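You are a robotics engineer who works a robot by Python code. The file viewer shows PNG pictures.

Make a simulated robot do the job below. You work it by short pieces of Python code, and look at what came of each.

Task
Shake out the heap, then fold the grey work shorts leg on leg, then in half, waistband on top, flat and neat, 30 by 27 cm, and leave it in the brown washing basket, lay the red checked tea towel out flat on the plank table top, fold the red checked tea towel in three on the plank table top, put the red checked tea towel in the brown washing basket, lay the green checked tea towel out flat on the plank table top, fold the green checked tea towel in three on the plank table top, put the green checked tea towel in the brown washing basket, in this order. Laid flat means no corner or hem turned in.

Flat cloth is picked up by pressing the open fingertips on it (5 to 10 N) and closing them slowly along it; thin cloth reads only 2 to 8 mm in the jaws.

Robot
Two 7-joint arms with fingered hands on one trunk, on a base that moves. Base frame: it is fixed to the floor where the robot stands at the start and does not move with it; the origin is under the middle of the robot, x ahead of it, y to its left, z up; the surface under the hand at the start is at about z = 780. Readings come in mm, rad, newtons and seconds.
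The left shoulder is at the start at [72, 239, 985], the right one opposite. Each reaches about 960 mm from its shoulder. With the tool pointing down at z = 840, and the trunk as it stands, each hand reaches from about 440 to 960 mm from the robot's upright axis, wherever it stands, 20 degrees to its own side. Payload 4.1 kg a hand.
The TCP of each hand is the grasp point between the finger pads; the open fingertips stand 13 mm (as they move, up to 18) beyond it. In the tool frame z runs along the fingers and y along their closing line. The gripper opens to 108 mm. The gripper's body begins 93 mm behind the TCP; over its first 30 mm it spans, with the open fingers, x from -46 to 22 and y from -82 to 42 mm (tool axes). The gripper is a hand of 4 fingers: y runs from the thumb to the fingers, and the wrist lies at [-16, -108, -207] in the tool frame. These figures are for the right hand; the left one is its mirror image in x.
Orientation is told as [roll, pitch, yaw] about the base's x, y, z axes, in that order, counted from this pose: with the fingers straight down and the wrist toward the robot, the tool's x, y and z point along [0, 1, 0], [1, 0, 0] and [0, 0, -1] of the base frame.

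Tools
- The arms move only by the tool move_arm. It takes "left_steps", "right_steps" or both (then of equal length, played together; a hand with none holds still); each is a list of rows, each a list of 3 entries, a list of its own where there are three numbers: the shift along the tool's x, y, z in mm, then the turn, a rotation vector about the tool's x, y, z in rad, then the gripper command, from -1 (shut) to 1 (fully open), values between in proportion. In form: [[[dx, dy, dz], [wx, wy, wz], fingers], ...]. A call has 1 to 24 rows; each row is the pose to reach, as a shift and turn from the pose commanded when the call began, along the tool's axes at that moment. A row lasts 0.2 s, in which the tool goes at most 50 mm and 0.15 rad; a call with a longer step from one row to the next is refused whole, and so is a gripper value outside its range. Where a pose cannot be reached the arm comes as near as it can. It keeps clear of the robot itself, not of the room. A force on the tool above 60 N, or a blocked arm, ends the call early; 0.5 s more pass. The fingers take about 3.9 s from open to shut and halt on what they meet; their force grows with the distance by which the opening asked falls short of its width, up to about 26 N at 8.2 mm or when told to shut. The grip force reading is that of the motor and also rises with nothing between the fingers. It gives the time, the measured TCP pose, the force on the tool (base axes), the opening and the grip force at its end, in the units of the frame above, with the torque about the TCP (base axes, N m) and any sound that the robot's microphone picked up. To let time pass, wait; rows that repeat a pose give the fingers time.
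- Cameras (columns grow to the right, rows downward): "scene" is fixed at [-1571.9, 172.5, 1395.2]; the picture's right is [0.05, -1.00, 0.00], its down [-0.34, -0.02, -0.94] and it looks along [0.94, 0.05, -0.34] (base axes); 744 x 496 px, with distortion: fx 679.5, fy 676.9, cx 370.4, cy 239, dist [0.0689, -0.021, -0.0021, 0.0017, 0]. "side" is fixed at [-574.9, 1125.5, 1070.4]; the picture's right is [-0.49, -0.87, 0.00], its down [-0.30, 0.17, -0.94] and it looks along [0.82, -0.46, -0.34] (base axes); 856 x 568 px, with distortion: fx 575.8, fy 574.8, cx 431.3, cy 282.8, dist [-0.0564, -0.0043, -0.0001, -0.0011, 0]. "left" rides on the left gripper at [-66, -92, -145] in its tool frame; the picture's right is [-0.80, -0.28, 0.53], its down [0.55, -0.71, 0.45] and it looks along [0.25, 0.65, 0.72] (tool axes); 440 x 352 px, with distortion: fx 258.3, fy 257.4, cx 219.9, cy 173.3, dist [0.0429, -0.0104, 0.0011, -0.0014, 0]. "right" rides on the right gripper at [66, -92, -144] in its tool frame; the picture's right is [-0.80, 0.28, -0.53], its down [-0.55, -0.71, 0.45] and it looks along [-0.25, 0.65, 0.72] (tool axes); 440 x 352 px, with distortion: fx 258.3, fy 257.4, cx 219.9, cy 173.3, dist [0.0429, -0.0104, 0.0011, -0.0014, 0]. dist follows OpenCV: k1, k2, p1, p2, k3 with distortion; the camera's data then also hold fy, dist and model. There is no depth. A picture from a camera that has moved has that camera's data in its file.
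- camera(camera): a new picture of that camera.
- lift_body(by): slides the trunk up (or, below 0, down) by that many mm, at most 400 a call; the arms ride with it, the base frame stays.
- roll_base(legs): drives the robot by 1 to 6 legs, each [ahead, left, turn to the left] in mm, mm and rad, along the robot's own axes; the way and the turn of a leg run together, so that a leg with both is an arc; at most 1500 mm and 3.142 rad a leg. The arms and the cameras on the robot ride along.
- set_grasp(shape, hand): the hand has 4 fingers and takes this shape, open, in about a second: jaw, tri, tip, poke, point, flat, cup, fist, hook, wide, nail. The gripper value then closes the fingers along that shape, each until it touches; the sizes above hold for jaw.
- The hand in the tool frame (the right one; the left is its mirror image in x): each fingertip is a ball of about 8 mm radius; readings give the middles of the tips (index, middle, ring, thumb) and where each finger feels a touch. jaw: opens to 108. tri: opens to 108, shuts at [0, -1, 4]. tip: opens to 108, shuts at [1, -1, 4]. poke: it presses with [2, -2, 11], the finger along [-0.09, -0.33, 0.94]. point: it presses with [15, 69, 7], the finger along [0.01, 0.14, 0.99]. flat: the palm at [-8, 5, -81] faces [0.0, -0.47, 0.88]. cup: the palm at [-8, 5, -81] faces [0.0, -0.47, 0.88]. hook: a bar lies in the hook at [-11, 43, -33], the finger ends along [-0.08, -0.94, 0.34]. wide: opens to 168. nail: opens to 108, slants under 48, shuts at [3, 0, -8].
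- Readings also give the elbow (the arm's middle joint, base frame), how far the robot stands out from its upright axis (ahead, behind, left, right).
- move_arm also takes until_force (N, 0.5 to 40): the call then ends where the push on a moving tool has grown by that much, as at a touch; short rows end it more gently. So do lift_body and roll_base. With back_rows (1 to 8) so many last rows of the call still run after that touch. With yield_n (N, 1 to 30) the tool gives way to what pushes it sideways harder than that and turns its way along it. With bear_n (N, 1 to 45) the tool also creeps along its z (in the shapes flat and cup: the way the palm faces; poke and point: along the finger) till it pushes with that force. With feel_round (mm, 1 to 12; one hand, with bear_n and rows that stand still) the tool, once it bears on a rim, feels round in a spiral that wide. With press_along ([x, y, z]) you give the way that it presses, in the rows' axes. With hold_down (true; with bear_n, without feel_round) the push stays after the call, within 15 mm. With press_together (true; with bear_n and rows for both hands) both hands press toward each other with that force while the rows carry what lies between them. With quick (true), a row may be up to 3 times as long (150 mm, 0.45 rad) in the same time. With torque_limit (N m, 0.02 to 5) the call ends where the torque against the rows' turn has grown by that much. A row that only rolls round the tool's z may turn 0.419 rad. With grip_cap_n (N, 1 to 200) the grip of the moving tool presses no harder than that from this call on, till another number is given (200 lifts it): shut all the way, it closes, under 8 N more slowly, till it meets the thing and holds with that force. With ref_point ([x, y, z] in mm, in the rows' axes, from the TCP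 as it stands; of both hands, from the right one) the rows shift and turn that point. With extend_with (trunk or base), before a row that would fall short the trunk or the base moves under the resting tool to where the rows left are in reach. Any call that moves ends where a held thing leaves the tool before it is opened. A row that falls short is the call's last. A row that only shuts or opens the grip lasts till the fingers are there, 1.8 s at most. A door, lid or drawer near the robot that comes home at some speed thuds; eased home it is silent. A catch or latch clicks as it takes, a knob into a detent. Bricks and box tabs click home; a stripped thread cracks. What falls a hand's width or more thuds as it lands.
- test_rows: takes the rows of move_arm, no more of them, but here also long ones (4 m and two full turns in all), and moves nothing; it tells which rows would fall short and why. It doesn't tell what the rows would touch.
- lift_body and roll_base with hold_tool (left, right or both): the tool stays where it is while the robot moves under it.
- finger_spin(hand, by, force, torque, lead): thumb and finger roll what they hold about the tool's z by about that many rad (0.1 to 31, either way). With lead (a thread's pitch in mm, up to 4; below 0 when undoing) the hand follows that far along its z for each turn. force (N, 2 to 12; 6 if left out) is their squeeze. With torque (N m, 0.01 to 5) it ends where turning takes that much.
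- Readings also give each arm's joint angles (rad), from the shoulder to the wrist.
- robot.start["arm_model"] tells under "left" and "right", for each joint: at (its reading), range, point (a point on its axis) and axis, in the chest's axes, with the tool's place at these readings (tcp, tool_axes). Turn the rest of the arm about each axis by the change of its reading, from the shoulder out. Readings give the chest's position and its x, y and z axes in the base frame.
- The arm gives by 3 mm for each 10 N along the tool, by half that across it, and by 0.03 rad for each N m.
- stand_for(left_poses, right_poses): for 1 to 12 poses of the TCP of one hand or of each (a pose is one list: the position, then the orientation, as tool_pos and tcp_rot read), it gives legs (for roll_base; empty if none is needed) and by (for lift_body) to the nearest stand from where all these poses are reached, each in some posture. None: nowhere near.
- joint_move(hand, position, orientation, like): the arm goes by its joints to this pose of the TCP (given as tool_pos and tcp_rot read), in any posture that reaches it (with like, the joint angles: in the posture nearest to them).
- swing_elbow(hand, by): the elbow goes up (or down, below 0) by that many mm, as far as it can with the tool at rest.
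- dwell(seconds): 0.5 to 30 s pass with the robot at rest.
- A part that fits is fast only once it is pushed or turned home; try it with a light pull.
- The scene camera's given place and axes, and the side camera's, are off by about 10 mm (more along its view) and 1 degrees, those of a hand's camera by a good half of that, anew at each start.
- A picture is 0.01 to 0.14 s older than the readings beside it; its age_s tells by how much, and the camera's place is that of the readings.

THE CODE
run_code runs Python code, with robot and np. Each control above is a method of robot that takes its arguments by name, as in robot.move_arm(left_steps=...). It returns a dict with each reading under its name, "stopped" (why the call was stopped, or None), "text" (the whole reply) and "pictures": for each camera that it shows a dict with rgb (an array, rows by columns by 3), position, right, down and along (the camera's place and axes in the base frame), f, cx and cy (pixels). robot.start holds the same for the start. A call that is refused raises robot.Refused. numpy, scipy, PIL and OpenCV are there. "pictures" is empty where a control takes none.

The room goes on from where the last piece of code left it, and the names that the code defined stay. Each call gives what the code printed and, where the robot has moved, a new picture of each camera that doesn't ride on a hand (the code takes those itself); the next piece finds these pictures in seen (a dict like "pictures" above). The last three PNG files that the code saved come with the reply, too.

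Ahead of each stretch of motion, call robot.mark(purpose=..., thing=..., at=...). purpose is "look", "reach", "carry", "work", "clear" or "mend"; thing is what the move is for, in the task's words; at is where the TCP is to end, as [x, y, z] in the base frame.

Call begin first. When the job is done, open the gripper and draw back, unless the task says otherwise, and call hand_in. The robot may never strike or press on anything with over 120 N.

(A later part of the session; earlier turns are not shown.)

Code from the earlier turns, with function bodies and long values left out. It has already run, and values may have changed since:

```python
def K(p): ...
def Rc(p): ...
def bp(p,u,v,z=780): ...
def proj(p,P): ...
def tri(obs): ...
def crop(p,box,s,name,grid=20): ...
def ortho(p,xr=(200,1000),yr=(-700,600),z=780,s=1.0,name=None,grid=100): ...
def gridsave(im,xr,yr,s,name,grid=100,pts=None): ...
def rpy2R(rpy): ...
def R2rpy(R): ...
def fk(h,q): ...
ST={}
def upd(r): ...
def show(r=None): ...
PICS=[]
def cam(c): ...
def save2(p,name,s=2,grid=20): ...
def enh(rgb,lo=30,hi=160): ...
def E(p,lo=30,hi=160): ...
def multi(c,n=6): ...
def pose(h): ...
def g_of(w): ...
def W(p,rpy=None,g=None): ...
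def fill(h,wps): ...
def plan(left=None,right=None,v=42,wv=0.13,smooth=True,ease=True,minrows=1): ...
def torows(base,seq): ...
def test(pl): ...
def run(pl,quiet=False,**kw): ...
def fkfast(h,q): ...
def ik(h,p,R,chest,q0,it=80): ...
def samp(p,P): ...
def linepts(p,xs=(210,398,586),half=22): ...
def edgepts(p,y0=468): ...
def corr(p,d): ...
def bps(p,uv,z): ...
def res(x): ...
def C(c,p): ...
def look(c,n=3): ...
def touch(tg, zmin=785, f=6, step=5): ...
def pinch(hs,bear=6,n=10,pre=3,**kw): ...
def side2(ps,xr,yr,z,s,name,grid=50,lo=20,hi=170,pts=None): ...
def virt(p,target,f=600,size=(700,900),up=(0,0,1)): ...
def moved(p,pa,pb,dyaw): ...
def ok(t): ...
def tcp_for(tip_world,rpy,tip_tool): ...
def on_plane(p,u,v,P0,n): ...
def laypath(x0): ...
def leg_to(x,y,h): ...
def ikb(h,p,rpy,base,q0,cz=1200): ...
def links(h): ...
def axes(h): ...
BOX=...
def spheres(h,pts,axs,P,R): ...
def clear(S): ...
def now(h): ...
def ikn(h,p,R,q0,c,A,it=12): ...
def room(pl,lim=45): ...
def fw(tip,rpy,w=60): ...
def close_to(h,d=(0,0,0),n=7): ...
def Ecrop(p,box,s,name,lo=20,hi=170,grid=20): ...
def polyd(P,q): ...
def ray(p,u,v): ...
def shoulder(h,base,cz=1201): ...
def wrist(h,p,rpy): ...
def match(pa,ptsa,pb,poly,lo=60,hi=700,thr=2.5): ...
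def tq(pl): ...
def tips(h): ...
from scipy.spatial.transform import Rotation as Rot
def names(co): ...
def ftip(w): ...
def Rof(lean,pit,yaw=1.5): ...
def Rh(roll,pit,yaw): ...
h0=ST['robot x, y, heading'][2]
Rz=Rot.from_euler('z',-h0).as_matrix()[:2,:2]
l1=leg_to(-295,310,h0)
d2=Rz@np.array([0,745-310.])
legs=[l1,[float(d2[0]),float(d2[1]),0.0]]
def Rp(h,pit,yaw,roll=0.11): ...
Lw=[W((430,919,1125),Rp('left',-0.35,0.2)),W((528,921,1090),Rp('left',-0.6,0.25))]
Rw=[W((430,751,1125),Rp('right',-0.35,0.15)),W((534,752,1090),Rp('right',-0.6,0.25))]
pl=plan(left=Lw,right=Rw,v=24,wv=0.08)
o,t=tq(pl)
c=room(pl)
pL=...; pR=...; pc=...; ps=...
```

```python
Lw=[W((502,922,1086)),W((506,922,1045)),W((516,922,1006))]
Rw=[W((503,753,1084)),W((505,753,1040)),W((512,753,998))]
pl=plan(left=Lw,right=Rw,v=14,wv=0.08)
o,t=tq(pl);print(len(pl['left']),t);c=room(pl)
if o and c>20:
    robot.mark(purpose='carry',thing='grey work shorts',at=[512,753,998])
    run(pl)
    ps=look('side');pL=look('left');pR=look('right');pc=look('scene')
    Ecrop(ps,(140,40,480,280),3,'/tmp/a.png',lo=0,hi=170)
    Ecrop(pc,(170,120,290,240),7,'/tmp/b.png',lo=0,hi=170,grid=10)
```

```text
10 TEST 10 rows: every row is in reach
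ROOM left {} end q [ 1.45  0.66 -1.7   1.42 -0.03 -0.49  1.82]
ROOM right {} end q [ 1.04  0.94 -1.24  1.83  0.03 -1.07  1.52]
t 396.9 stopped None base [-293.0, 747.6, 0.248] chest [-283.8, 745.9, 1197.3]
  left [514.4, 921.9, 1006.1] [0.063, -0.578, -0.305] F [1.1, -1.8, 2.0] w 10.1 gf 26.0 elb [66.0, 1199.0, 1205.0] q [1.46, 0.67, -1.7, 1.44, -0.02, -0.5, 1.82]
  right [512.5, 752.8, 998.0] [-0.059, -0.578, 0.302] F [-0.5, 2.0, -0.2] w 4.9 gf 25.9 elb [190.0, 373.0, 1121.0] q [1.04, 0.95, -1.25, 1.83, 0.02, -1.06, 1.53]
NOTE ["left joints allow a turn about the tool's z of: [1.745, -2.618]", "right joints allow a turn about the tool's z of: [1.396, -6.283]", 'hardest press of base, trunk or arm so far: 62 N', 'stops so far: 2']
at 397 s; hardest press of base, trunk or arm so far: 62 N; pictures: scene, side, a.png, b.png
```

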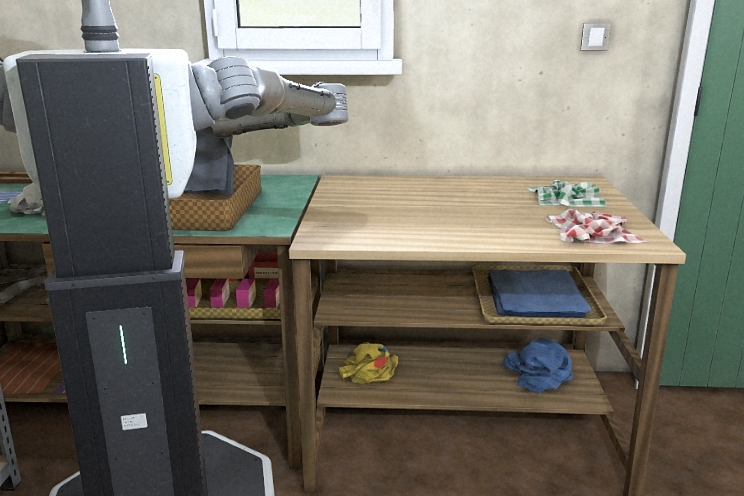

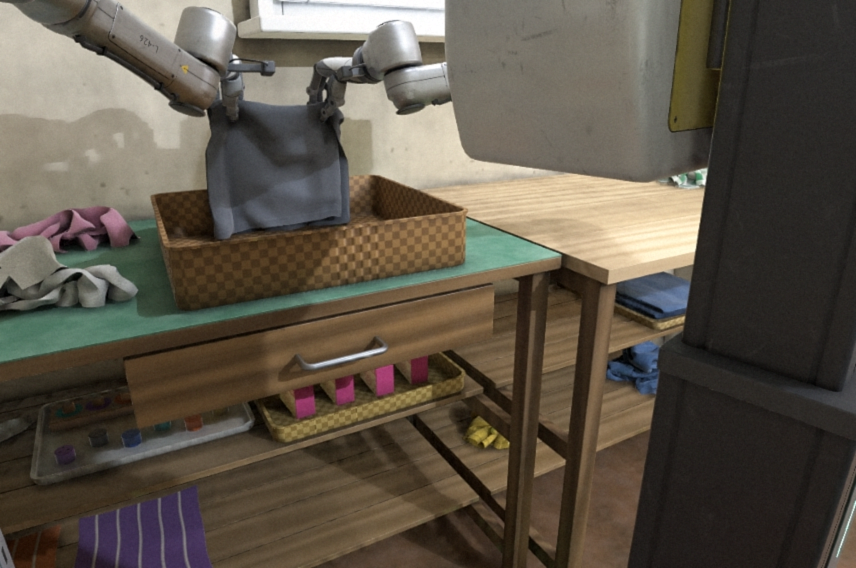

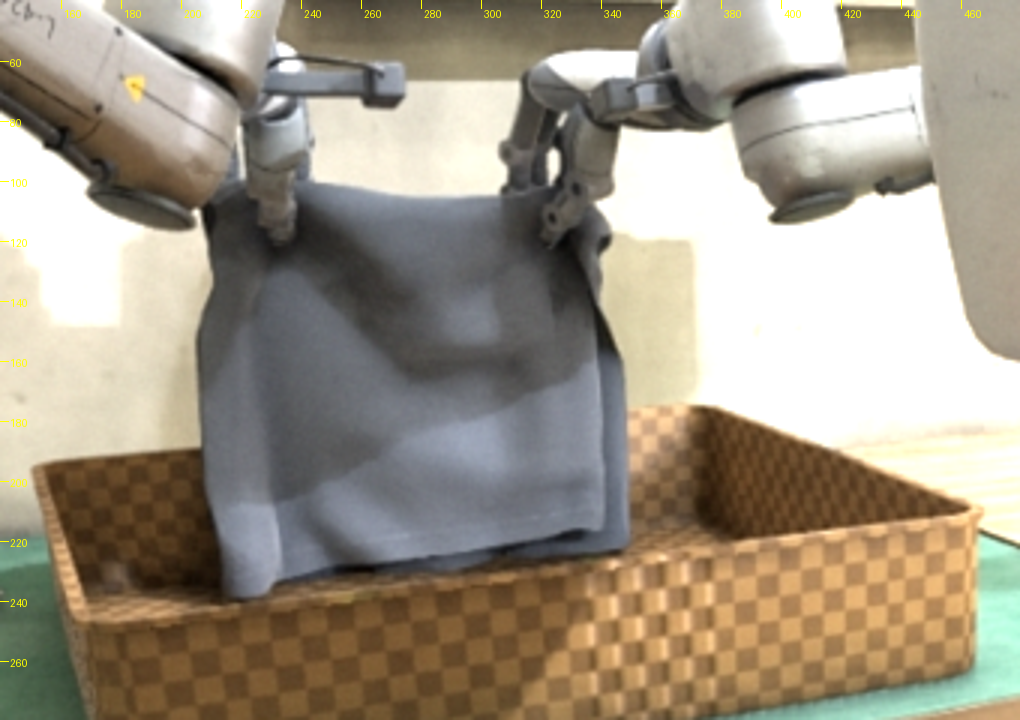

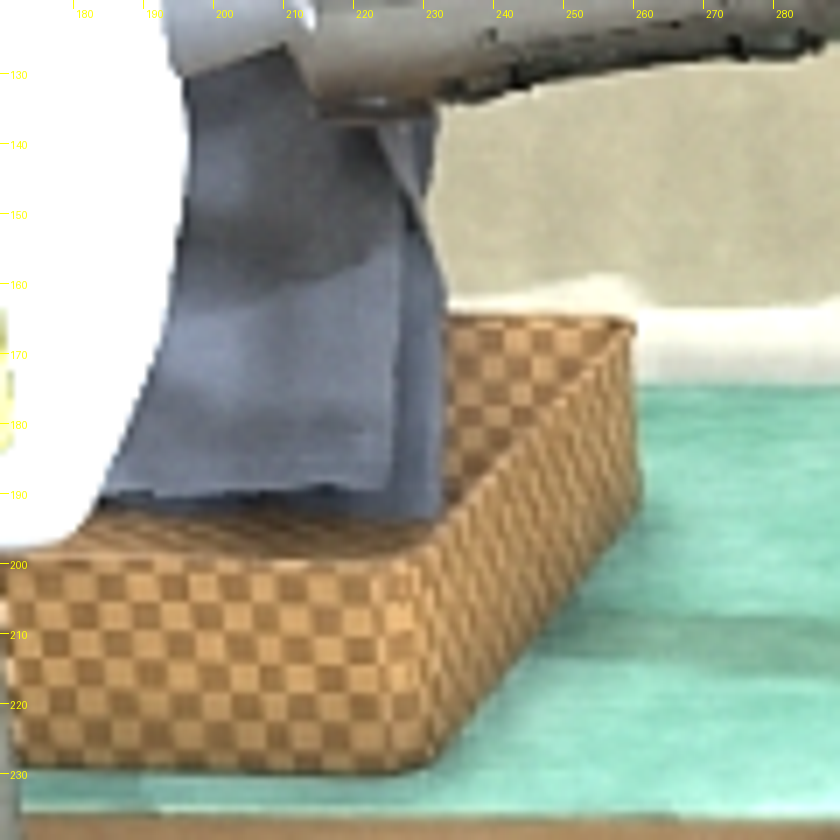

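```python
print('R bottom corner',tri([(ps,349,222),(pc,232.5,193.5)]),'R top leg corner',tri([(ps,340,215),(pc,225,189.5)]))
print([bp(ps,222,239,z).round() for z in (786,790)])
def LR(x,z,pit,yaw,dz=0): return W((x+2,922,z+dz),Rp('left',pit,yaw)),W((x,753,z),Rp('right',pit,yaw))
ws=[LR(468,984,-0.6,0.25,6),LR(408,942,-0.6,0.22,3),LR(350,893,-0.55,0.18),LR(312,855,-0.45,0.14)]
pl=plan(left=[w[0] for w in ws],right=[w[1] for w in ws],v=18,wv=0.08)
o,t=tq(pl);print(len(pl['left']),t);c=room(pl)
for e in (LR(292,828,-0.3,0.12),LR(280,828,-0.2,0.12),LR(290,840,-0.35,0.12)):
    pl2=plan(left=[w[0] for w in ws+[e]],right=[w[1] for w in ws+[e]],v=18,wv=0.08);room(pl2)
```

```text
R bottom corner (array([490.56048313, 715.15892264, 791.80031469]), [0.8903013266536156, 0.8903013266535452]) R top leg corner (array([482.83129662, 736.05052624, 808.56116157]), [0.7643105615312461, 0.7643105615311031])
[array([505., 961., 786.]), array([490., 963., 790.])]
16 TEST 16 rows: every row is in reach
ROOM left {'bk_near': (31, 'wrist', 12)} end q [ 1.15  0.8  -1.76  1.94 -0.24 -0.94  1.92]
ROOM right {'bk_near': (32, 'wrist', 11), 'bk_right': (39, 'wrist', 11)} end q [ 0.71  0.83 -1.37  2.16 -0.27 -1.49  1.73]
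ROOM left {'bk_near': (26, 'palm', 16)} end q [ 1.17  0.8  -1.8   1.97 -0.08 -0.93  1.9 ]
ROOM right {'bk_near': (26, 'palm', 16), 'bk_right': (38, 'wrist', 11)} end q [ 0.69  0.82 -1.36  2.18 -0.13 -1.49  1.73]
ROOM left {'bk_near': (29, 'palm', 18)} end q [ 1.23  0.81 -1.82  2.01  0.07 -0.91  1.86]
ROOM right {'bk_near': (28, 'palm', 18), 'bk_right': (38, 'wrist', 11)} end q [ 0.7   0.83 -1.33  2.22  0.   -1.5   1.72]
ROOM left {'bk_near': (30, 'palm', 16)} end q [ 1.16  0.81 -1.78  1.99 -0.13 -0.96  1.91]
ROOM right {'bk_near': (29, 'palm', 16), 'bk_right': (38, 'wrist', 11)} end q [ 0.69  0.82 -1.36  2.2  -0.18 -1.52  1.73]
at 397 s; hardest press of base, trunk or arm so far: 62 N; pictures: scene, side
```

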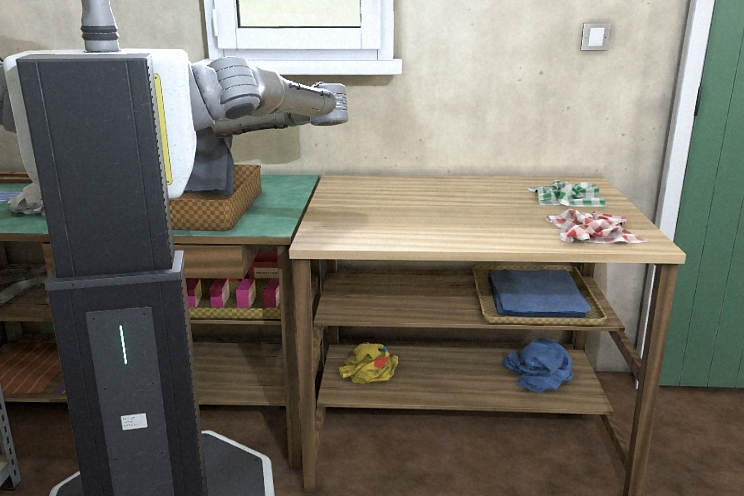

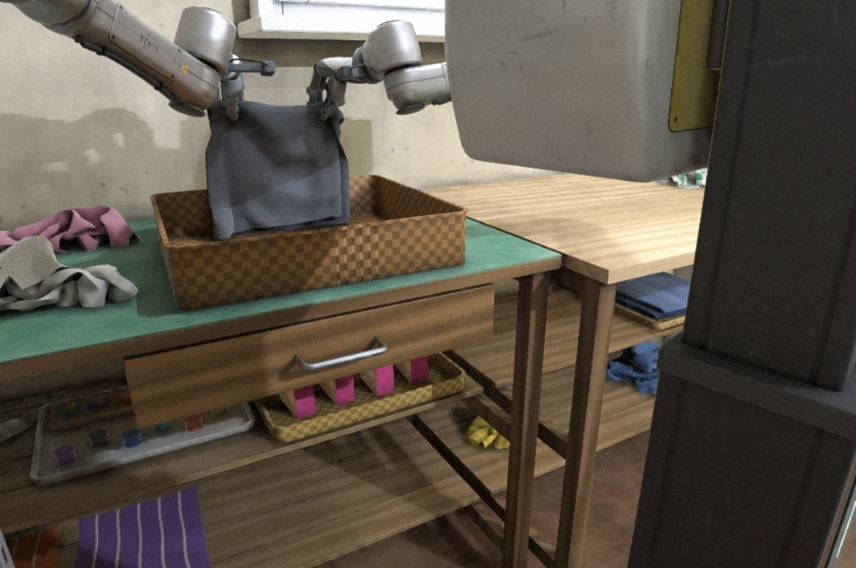

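```python
ws=[LR(468,984,-0.6,0.25,6),LR(408,940,-0.6,0.22,3)]
pl=plan(left=[w[0] for w in ws],right=[w[1] for w in ws],v=18,wv=0.08)
robot.mark(purpose='carry',thing='grey work shorts',at=[408,753,940])
run(pl)
ps=look('side');pL=look('left');pR=look('right');pc=look('scene')
Ecrop(ps,(140,90,480,280),3,'/tmp/a.png',lo=0,hi=140)
Ecrop(pc,(170,120,290,240),7,'/tmp/b.png',lo=0,hi=170,grid=10)
```

```text
t 399.6 stopped None base [-293.0, 747.6, 0.248] chest [-284.5, 745.9, 1197.4]
  left [410.6, 922.0, 943.1] [0.037, -0.586, -0.26] F [3.5, -4.6, 1.4] w 10.1 gf 26.5 elb [27.0, 1245.0, 1161.0] q [1.3, 0.78, -1.7, 1.77, -0.23, -0.77, 1.9]
  right [408.1, 753.4, 940.0] [-0.042, -0.583, 0.269] F [-0.4, 2.5, -1.4] w 4.9 gf 26.3 elb [163.0, 357.0, 1068.0] q [0.87, 0.92, -1.3, 2.07, -0.19, -1.3, 1.63]
NOTE ["left joints allow a turn about the tool's z of: [5.76, -2.094]", "right joints allow a turn about the tool's z of: [1.222, -6.283]", 'hardest press of base, trunk or arm so far: 62 N', 'stops so far: 2']
at 400 s; hardest press of base, trunk or arm so far: 62 N; pictures: scene, side, a.png, b.png
```

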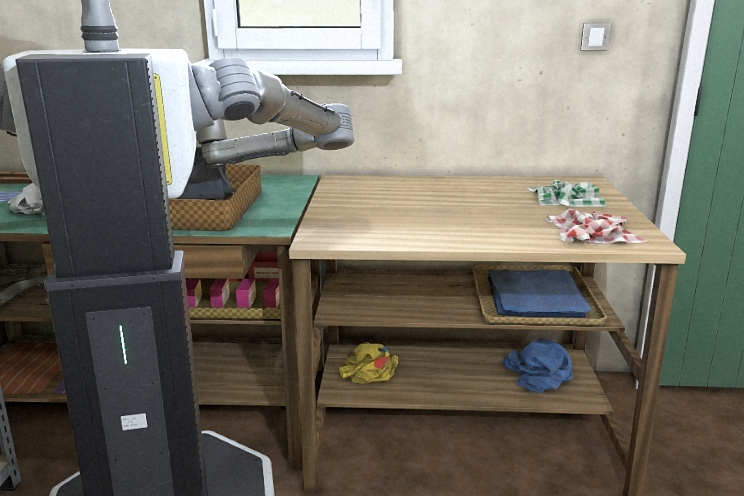

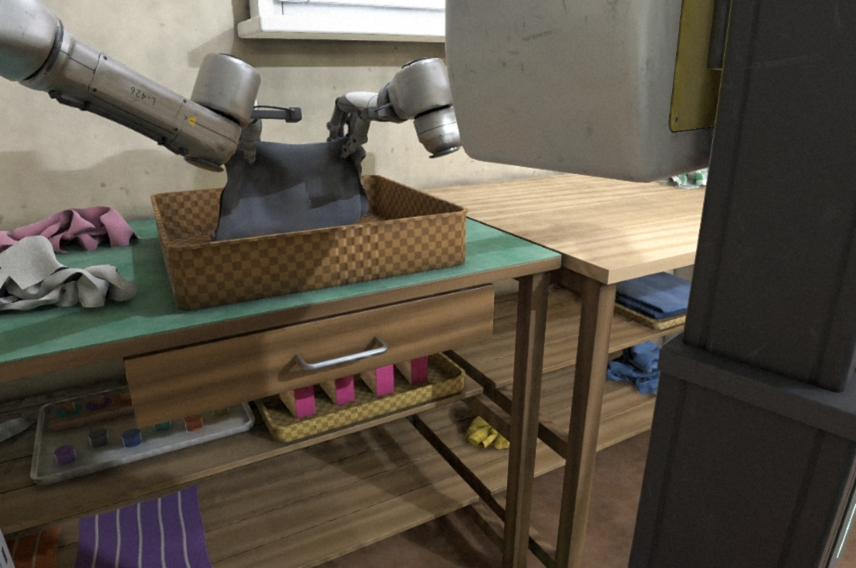

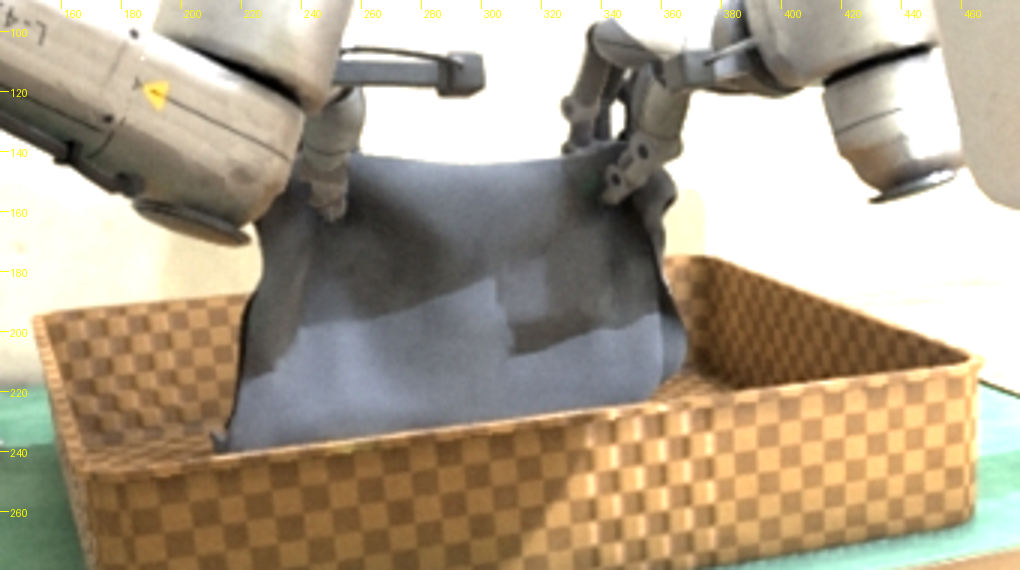

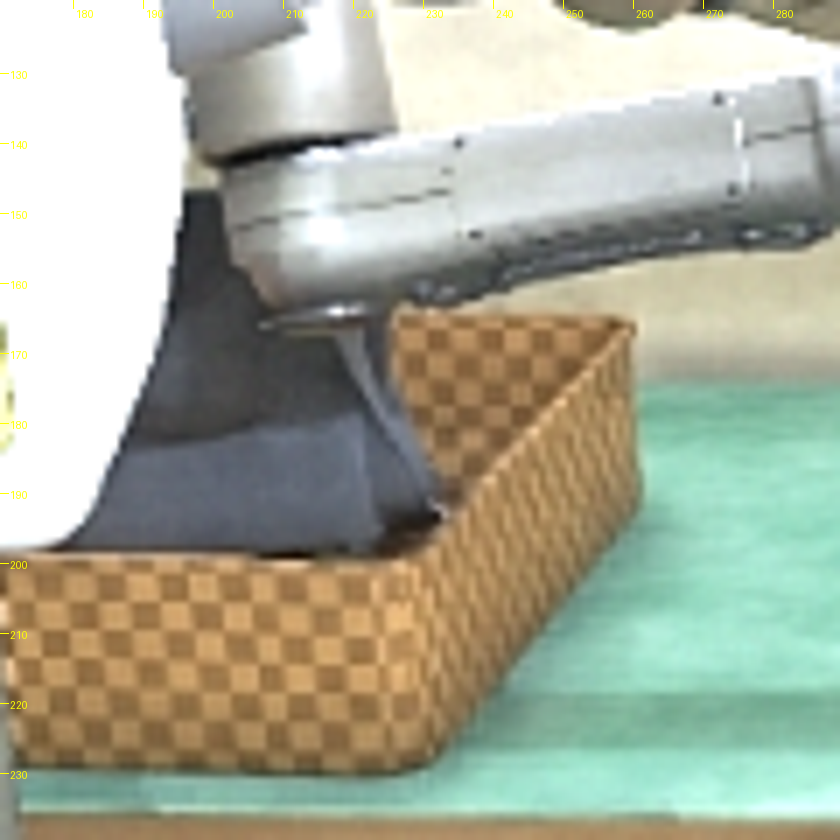

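```python
ws=[LR(350,893,-0.53,0.18),LR(310,856,-0.42,0.14),LR(284,827,-0.25,0.1)]
pl=plan(left=[w[0] for w in ws],right=[w[1] for w in ws],v=18,wv=0.07)
o,t=tq(pl);print(len(pl['left']),t);c=room(pl)
if o and c>20:
    robot.mark(purpose='carry',thing='grey work shorts',at=[284,753,827])
    run(pl)
    ps=look('side');pL=look('left');pR=look('right');pc=look('scene')
    Ecrop(ps,(140,90,480,280),3,'/tmp/a.png',lo=0,hi=160)
    save2(E(pL,10,170),'/tmp/b.png',2);save2(E(pR,10,170),'/tmp/c.png',2)
```

```text
11 TEST 11 rows: every row is in reach
ROOM left {'bk_near': (26, 'palm', 10)} end q [ 1.2   0.8  -1.82  1.99 -0.01 -0.94  1.9 ]
ROOM right {'bk_near': (24, 'palm', 10), 'bk_right': (42, 'wrist', 4)} end q [ 0.69  0.81 -1.33  2.19 -0.07 -1.52  1.73]
t 403.2 stopped None base [-292.9, 747.6, 0.248] chest [-285.2, 746.0, 1198.2]
  left [285.7, 921.1, 827.1] [-0.085, -0.244, -0.106] F [2.4, -0.7, 1.7] w 9.9 gf 26.4 elb [9.0, 1257.0, 1132.0] q [1.21, 0.79, -1.82, 2.0, -0.0, -0.95, 1.9]
  right [284.5, 753.5, 826.6] [0.084, -0.253, 0.103] F [0.1, 1.7, -0.1] w 4.5 gf 26.1 elb [127.0, 366.0, 998.0] q [0.69, 0.82, -1.34, 2.2, -0.08, -1.52, 1.74]
NOTE ["left joints allow a turn about the tool's z of: [6.109, -1.745]", "right joints allow a turn about the tool's z of: [0.873, -6.283]", 'the left forearm leant on something, up to 29 N', 'hardest press of base, trunk or arm so far: 62 N', 'stops so far: 2']
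at 403 s; hardest press of base, trunk or arm so far: 62 N; pictures: scene, side, a.png, b.png, c.png
```

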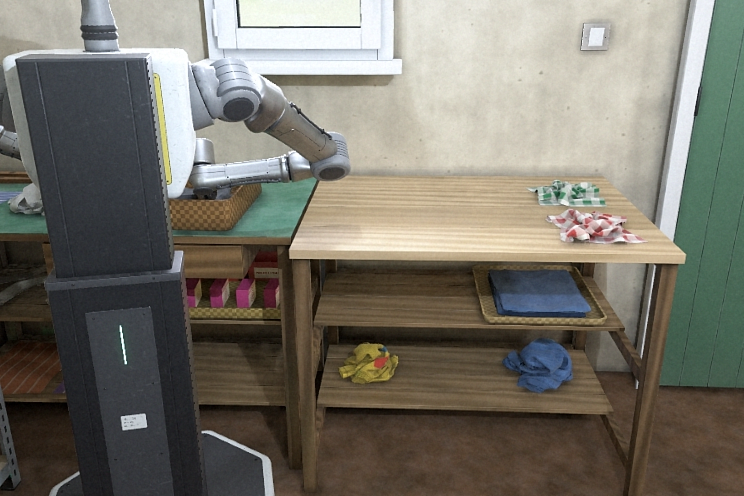

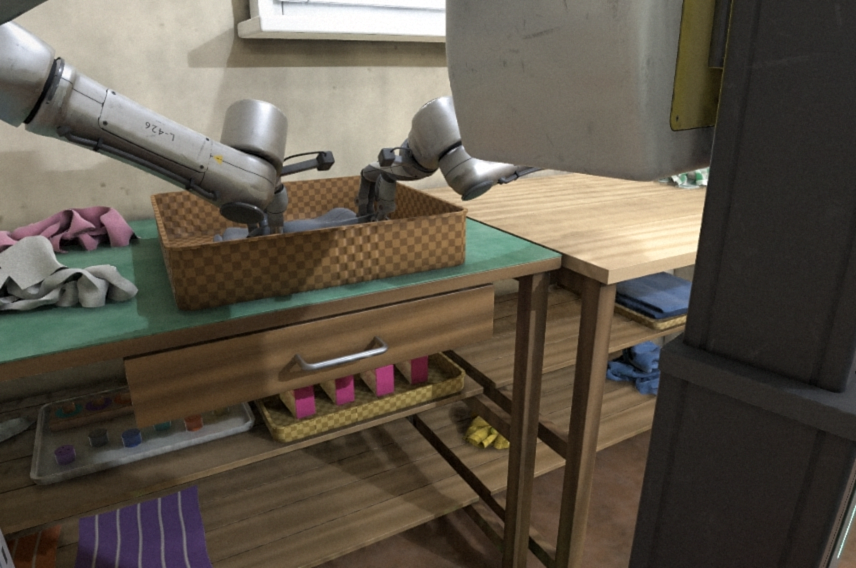

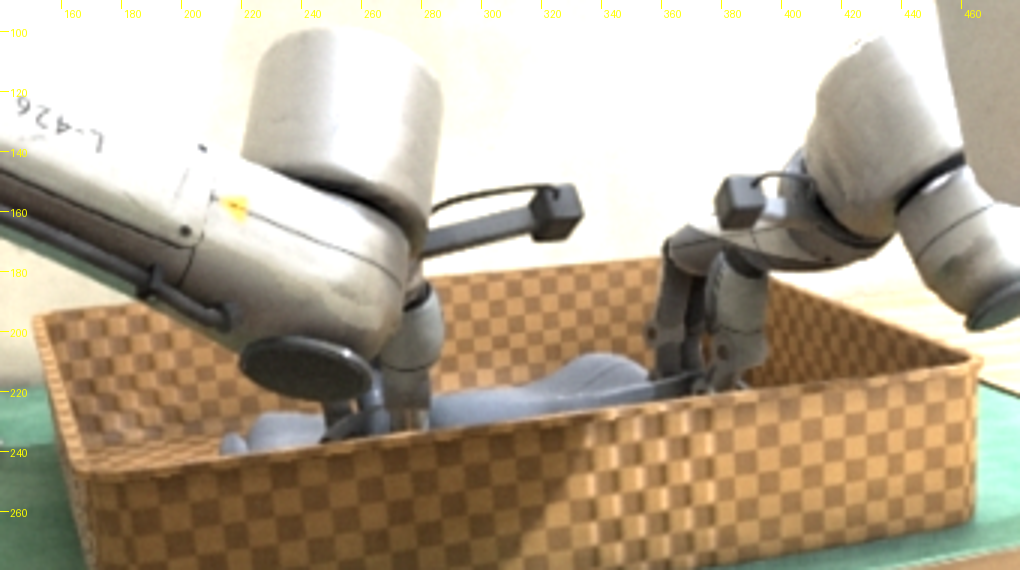

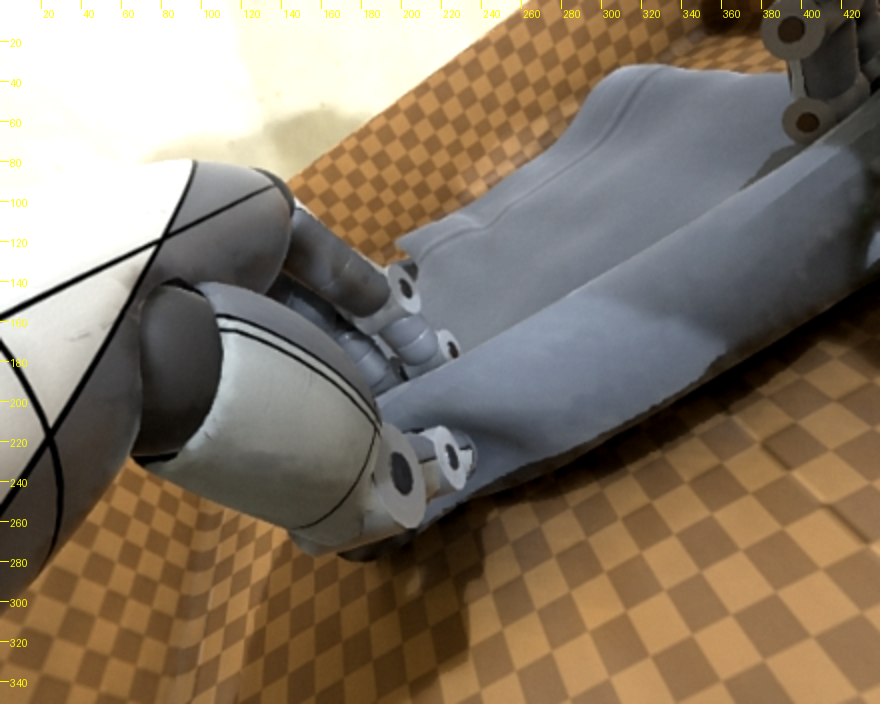

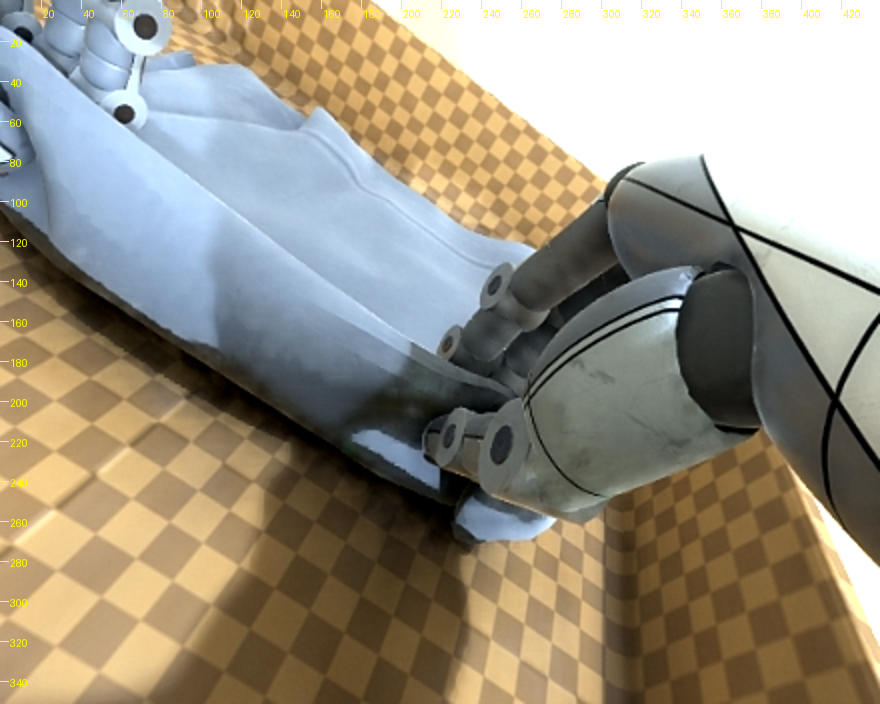

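```python
print('rim now',[bp(ps,u,v,872).round() for u,v in ((152,195),(466,209),(166,247))])
def armpts(h):
    c=np.array(ST['chest position']);A=np.array(ST['chest axes']).T;q=np.array(ST[h+'_joint angles'])
    _,_,pts,axs=fkfast(h,q);return pts@A.T+c,axs@A.T
for h,(u,v) in (('left',(241,212)),('right',(475,191))):
    pts,axs=armpts(h);fe=pts[4]+axs[4]*np.dot(pts[5]-pts[4],axs[4]);e=pts[5]-fe;print(h,'fe',fe.round(),'p5',pts[5].round(),'p6',pts[6].round(),'e',(e/np.linalg.norm(e)).round(2),np.linalg.norm(e).round(1));e/=np.linalg.norm(e)
    for t in (20,30,40,50,60): print(t,proj(ps,np.array([fe-e*t])).round(1),end=' ')
    print('seen',u,v,'dist',np.linalg.norm(fe-ps['position']).round())
Ecrop(ps,(200,90,520,260),4,'/tmp/a.png',lo=0,hi=200,grid=10)
```

```text
rim now [array([ 548., 1065.,  872.]), array([170., 643., 872.]), array([ 176., 1079.,  872.])]
left fe [ 98. 991. 952.] p5 [ 134.  969. 1002.] p6 [176. 961. 968.] e [ 0.55 -0.34  0.76] 65.2
20 [[242.3 201.1]] 30 [[241. 209.]] 40 [[239.7 216.9]] 50 [[238.4 225. ]] 60 [[237.1 233.1]] seen 241 212 dist 696.0
right fe [ 92. 691. 948.] p5 [131. 702. 999.] p6 [174. 710. 965.] e [0.6  0.18 0.78] 65.1
20 [[475.2 181.7]] 30 [[478.5 188. ]] 40 [[481.9 194.3]] 50 [[485.3 200.6]] 60 [[488.6 207. ]] seen 475 191 dist 806.0
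at 403 s; hardest press of base, trunk or arm so far: 62 N; pictures: a.png
```

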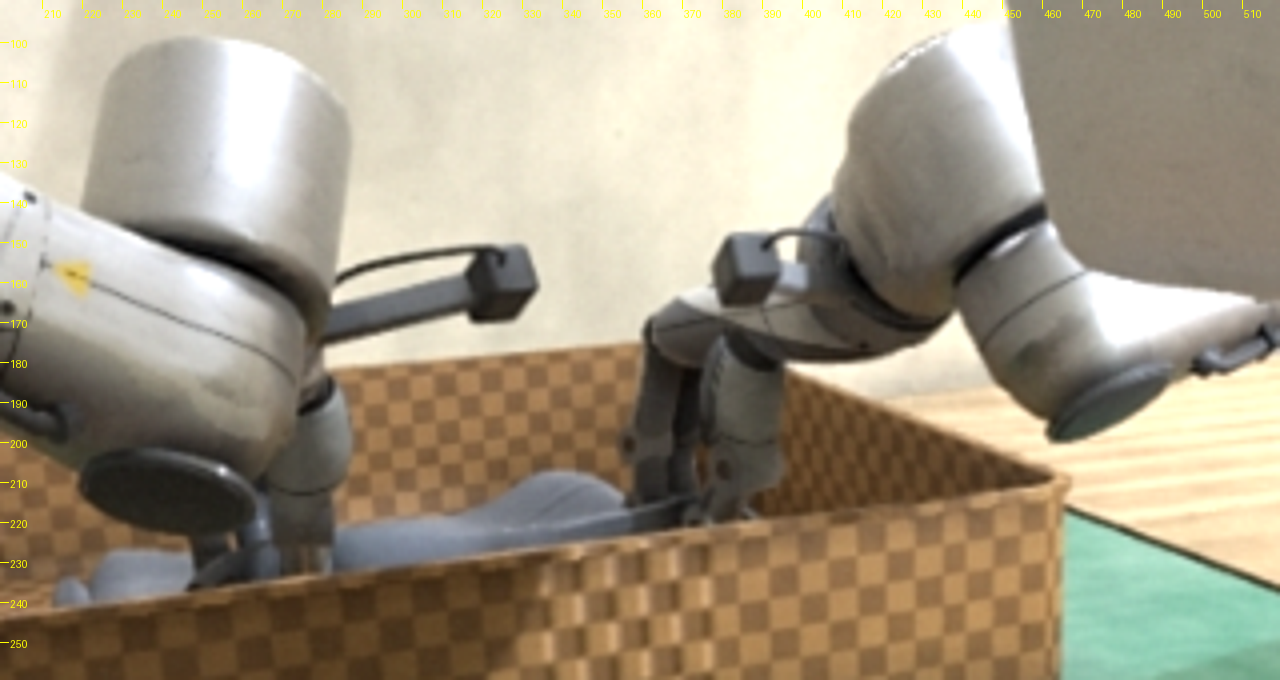

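```python
Ecrop(pc,(0,330,80,496),6,'/tmp/a.png',lo=0,hi=160,grid=10)
Ecrop(ps,(0,470,100,568),8,'/tmp/b.png',lo=0,hi=120,grid=10)
Ecrop(ps,(0,0,160,160),6,'/tmp/c.png',lo=0,hi=220,grid=10)
print(armpts('left')[0].round())
```

```text
[[-261.  921. 1199.]
 [-259.  993. 1212.]
 [-182. 1078. 1195.]
 [  11. 1255. 1133.]
 [  56. 1180. 1066.]
 [ 134.  969. 1002.]
 [ 176.  961.  968.]]
at 403 s; hardest press of base, trunk or arm so far: 62 N; pictures: a.png, b.png, c.png
```

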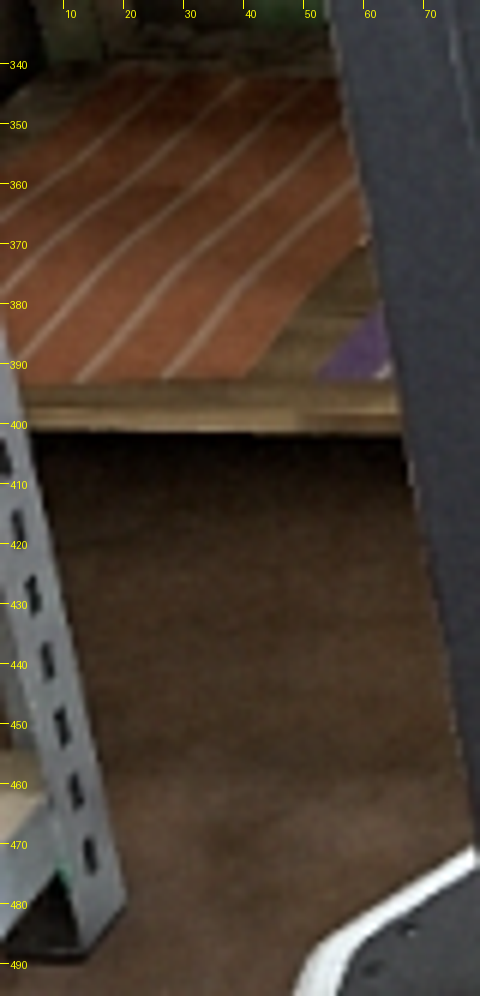

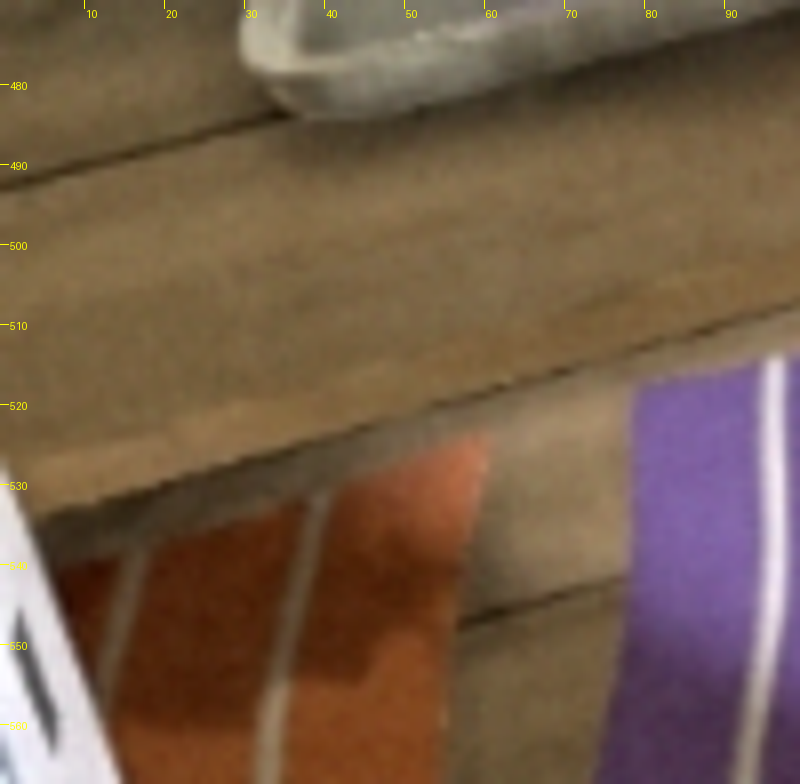

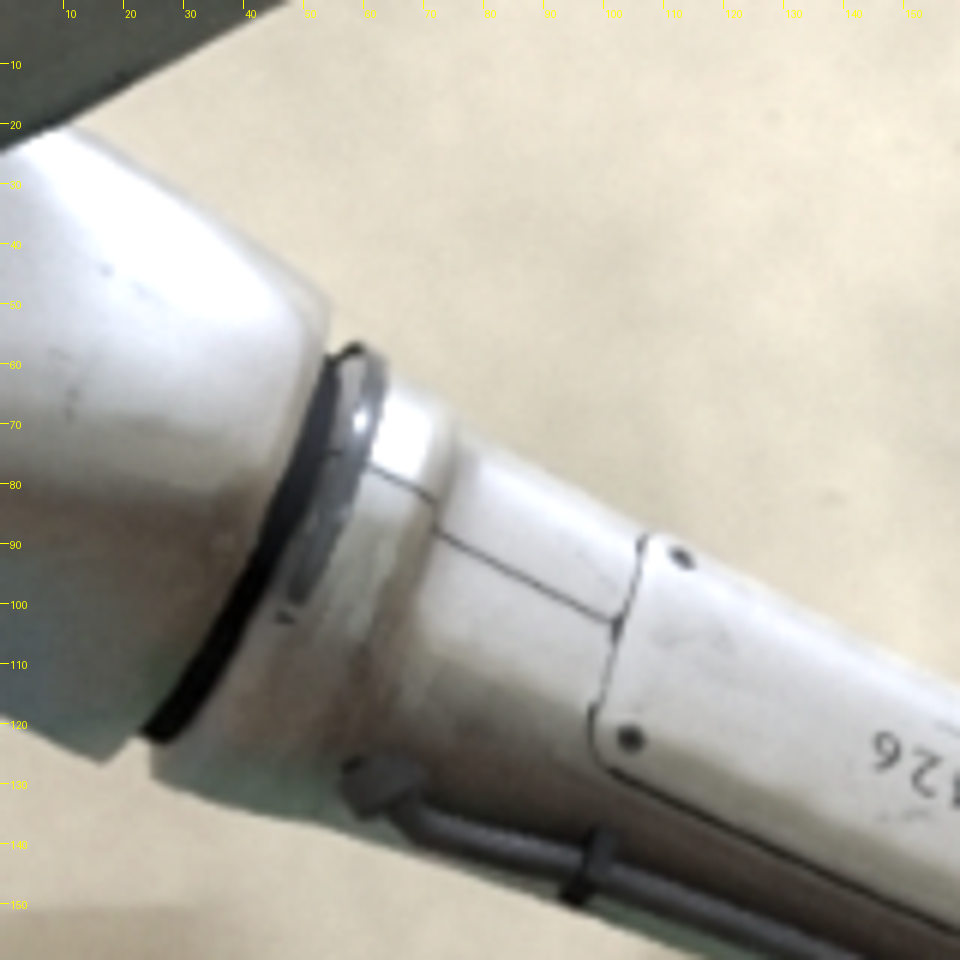

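```python
print('foot',bp(pc,20.5,480,0).round(),bp(pc,13,488.5,0).round())
def hx(o1,o2):
    (p,u,v),(q,a,b)=o1,o2;d=ray(p,u,v)[:2];e=ray(q,a,b)[:2]
    t=np.linalg.solve(np.c_[d,-e],(np.array(q['position'])-np.array(p['position']))[:2]);return (np.array(p['position'])+t[0]*ray(p,u,v)).round(),(np.array(q['position'])+t[1]*ray(q,a,b)).round()
print(hx((pc,20.5,480),(ps,14.5,567)),hx((pc,0.5,383),(ps,0.5,528)))
print([ (k,type(v)) for k,v in PICS.items()][:5] if isinstance(PICS,dict) else (type(PICS),len(PICS)))
pts,axs=armpts('left');print('elbow axis',axs[3].round(2))
```

```text
foot [  83. 1310.    0.] [  46. 1312.    0.]
(array([  79., 1307.,    3.]), array([  79., 1307.,  547.])) (array([  76., 1306.,  340.]), array([  76., 1306.,  607.]))
(<class 'list'>, 292)
elbow axis [-0.55  0.34 -0.76]
at 403 s; hardest press of base, trunk or arm so far: 62 N; pictures: none, as the robot has not moved
```

```python
BOX['shelf']=((-1000,1303,0),(88,1800,2200))
robot.mark(purpose='mend',thing='grey work shorts',at=[286,921,827])
r=upd(robot.swing_elbow(hand='left',by=150));show()
print([l for l in r['text'].split('\n') if not any(l.startswith(k) for k in('left_','right_','time_s','trunk travel','robot x','stands out','chest '))])
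room({'left':[(*pose('left'),-1)]},lim=80)
```

```text
t 404.7 stopped None base [-293.0, 747.6, 0.248] chest [-285.0, 745.7, 1197.7]
  left [285.8, 921.6, 826.9] [-0.087, -0.246, -0.105] F [0.1, -1.0, 0.4] w 9.9 gf 25.9 elb [88.0, 1146.0, 1286.0] q [1.75, 0.56, -2.51, 1.94, -0.2, -0.87, 2.75]
  right [284.1, 753.5, 826.1] [0.084, -0.253, 0.103] F [1.6, 0.0, -0.7] w 4.5 gf 26.0 elb [127.0, 366.0, 997.0] q [0.69, 0.81, -1.34, 2.2, -0.08, -1.52, 1.74]
['hardest press of base, trunk or arm so far: 62 N', 'stops so far: 2']
ROOM left {'bk_near': (26, 'palm', 0), 'bk_left': (60, 'wrist', 0), 'shelf': (57, 'elbow', 0)} end q [ 1.74  0.56 -2.51  1.93 -0.21 -0.86  2.75]
at 405 s; hardest press of base, trunk or arm so far: 62 N; pictures: scene, side
```

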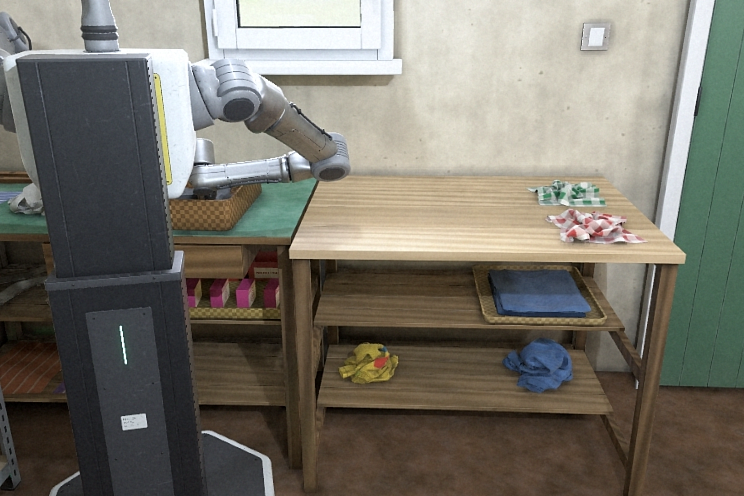

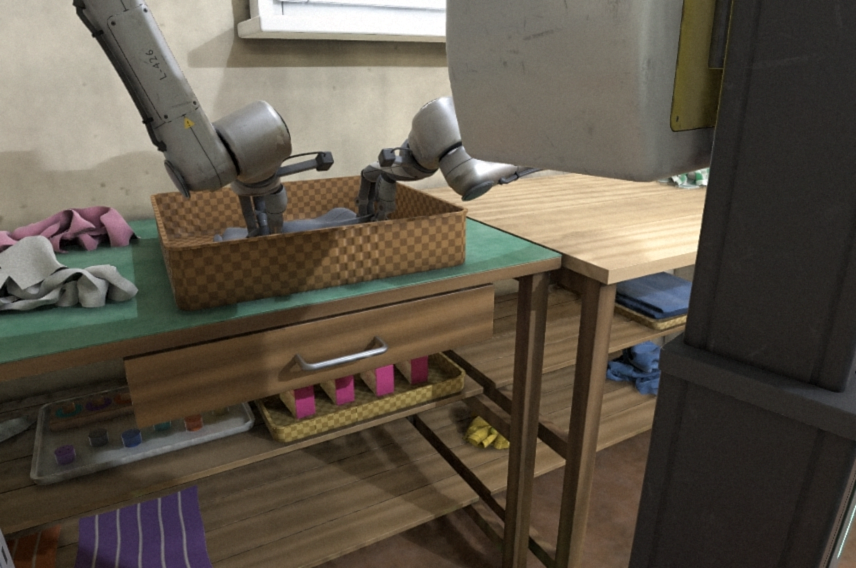

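```python
g=g_of(44);pl={}
for h in ('left','right'):
    p,R=pose(h);s=[]
    for k in range(1,9):
        f=k/8;s.append((p+np.array([-13,0,9])*f,Rot.from_rotvec([0,0.1*f,0]).as_matrix()@R,g))
    pl[h]=s
o,t=tq(pl);print(t);c=room(pl)
if o and c>20:
    robot.mark(purpose='clear',thing='grey work shorts',at=[271,753,836])
    run(pl)
    pL=look('left');pR=look('right')
    save2(E(pL,10,170),'/tmp/b.png',2);save2(E(pR,10,170),'/tmp/c.png',2)
```

```text
TEST 8 rows: every row is in reach
ROOM left {'bk_near': (27, 'palm', 0)} end q [ 1.8   0.57 -2.52  1.97 -0.14 -0.75  2.74]
ROOM right {'bk_near': (24, 'palm', 0)} end q [ 0.71  0.82 -1.3   2.25  0.07 -1.55  1.72]
t 407.3 stopped None base [-293.0, 747.6, 0.248] chest [-285.0, 745.8, 1196.8]
  left [273.3, 921.2, 836.3] [-0.098, -0.152, -0.105] F [0.7, -1.5, 1.2] w 45.1 gf 0.0 elb [66.0, 1192.0, 1270.0] q [1.67, 0.68, -2.33, 2.01, -0.03, -0.8, 2.45]
  right [271.0, 754.0, 835.2] [0.101, -0.154, 0.099] F [0.1, 1.2, 0.3] w 45.5 gf 0.0 elb [132.0, 365.0, 1005.0] q [0.7, 0.83, -1.3, 2.26, 0.06, -1.55, 1.72]
NOTE ["left joints allow a turn about the tool's z of: [6.283, -1.745]", "right joints allow a turn about the tool's z of: [0.524, -6.283]", 'hardest press of base, trunk or arm so far: 62 N', 'stops so far: 2']
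at 407 s; hardest press of base, trunk or arm so far: 62 N; pictures: scene, side, b.png, c.png
```

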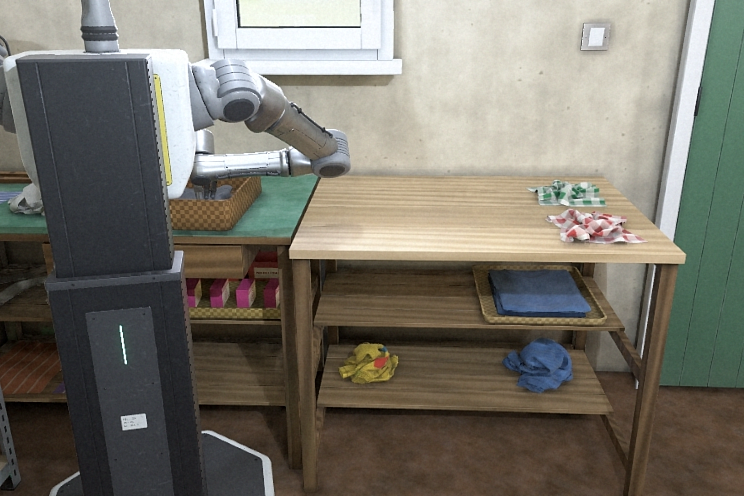

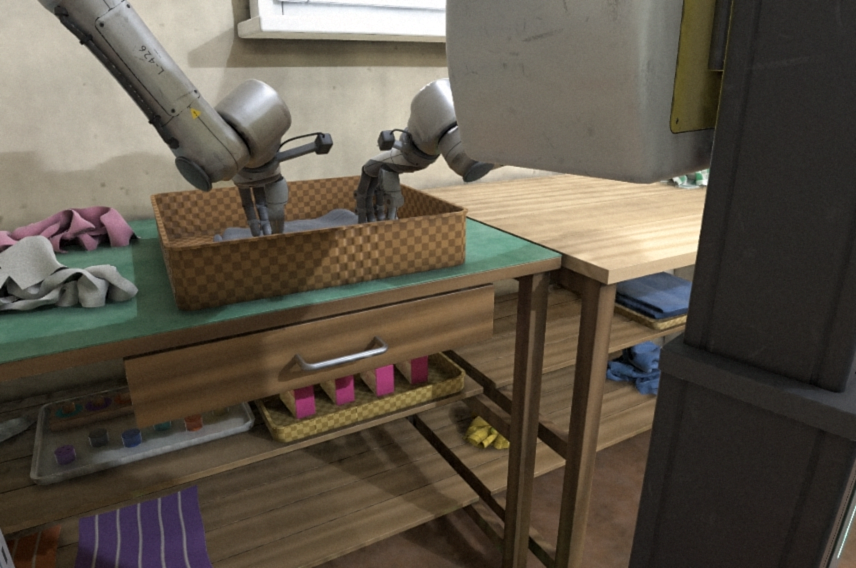

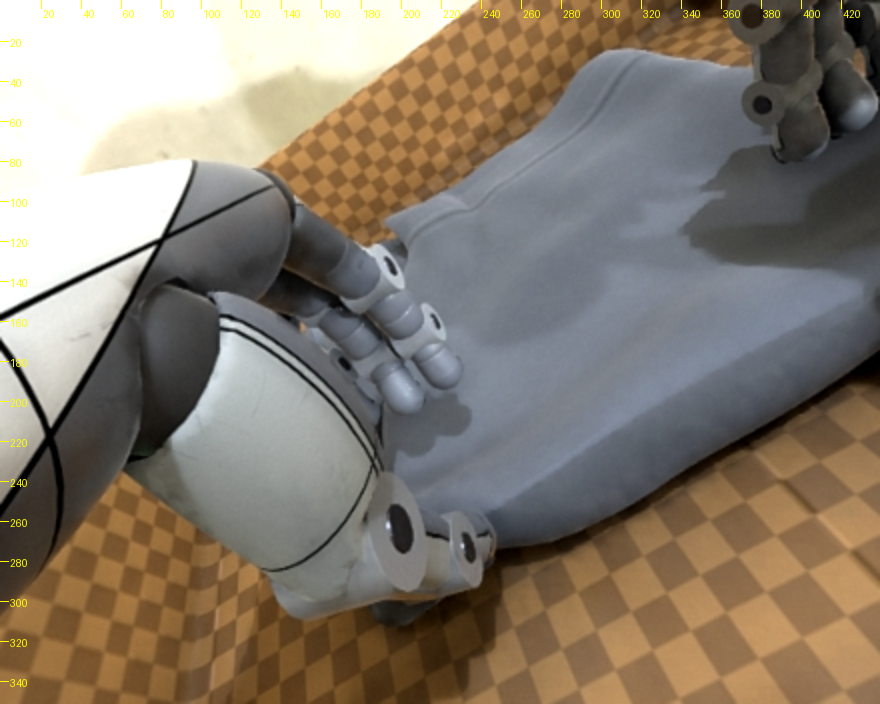

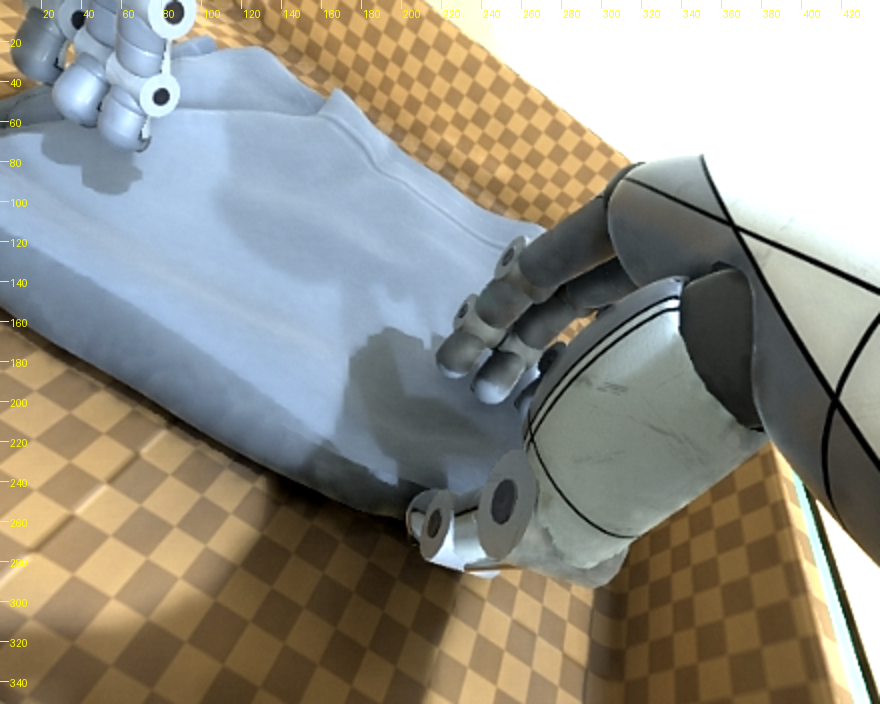

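```python
robot.mark(purpose='clear',thing='grey work shorts',at=[271,754,1005])
r=upd(robot.lift_body(by=170));show()
print([l for l in r['text'].split('\n') if not any(l.startswith(k) for k in('left_','right_','time_s','trunk travel','robot x','stands out','chest '))])
ps=look('side');pL=look('left');pR=look('right');pc=look('scene')
side2([pL,pR],(170,570),(620,1090),808,1.6,'/tmp/a.png',lo=10,hi=190)
Ecrop(ps,(140,150,480,280),3,'/tmp/b.png',lo=0,hi=160)
```

```text
t 410.1 stopped None base [-293.0, 747.6, 0.248] chest [-284.2, 746.0, 1367.6]
  left [273.1, 921.4, 1005.6] [-0.098, -0.15, -0.103] F [0.9, -2.5, 0.3] w 45.1 gf 0.1 elb [67.0, 1191.0, 1441.0] q [1.67, 0.68, -2.34, 2.01, -0.04, -0.8, 2.46]
  right [271.3, 753.5, 1004.3] [0.099, -0.154, 0.099] F [1.0, -0.2, -0.6] w 45.5 gf 0.2 elb [132.0, 364.0, 1176.0] q [0.7, 0.83, -1.3, 2.26, 0.06, -1.54, 1.73]
['hardest press of base, trunk or arm so far: 62 N', 'stops so far: 2']
at 410 s; hardest press of base, trunk or arm so far: 62 N; pictures: scene, side, t.png, a.png, b.png
```

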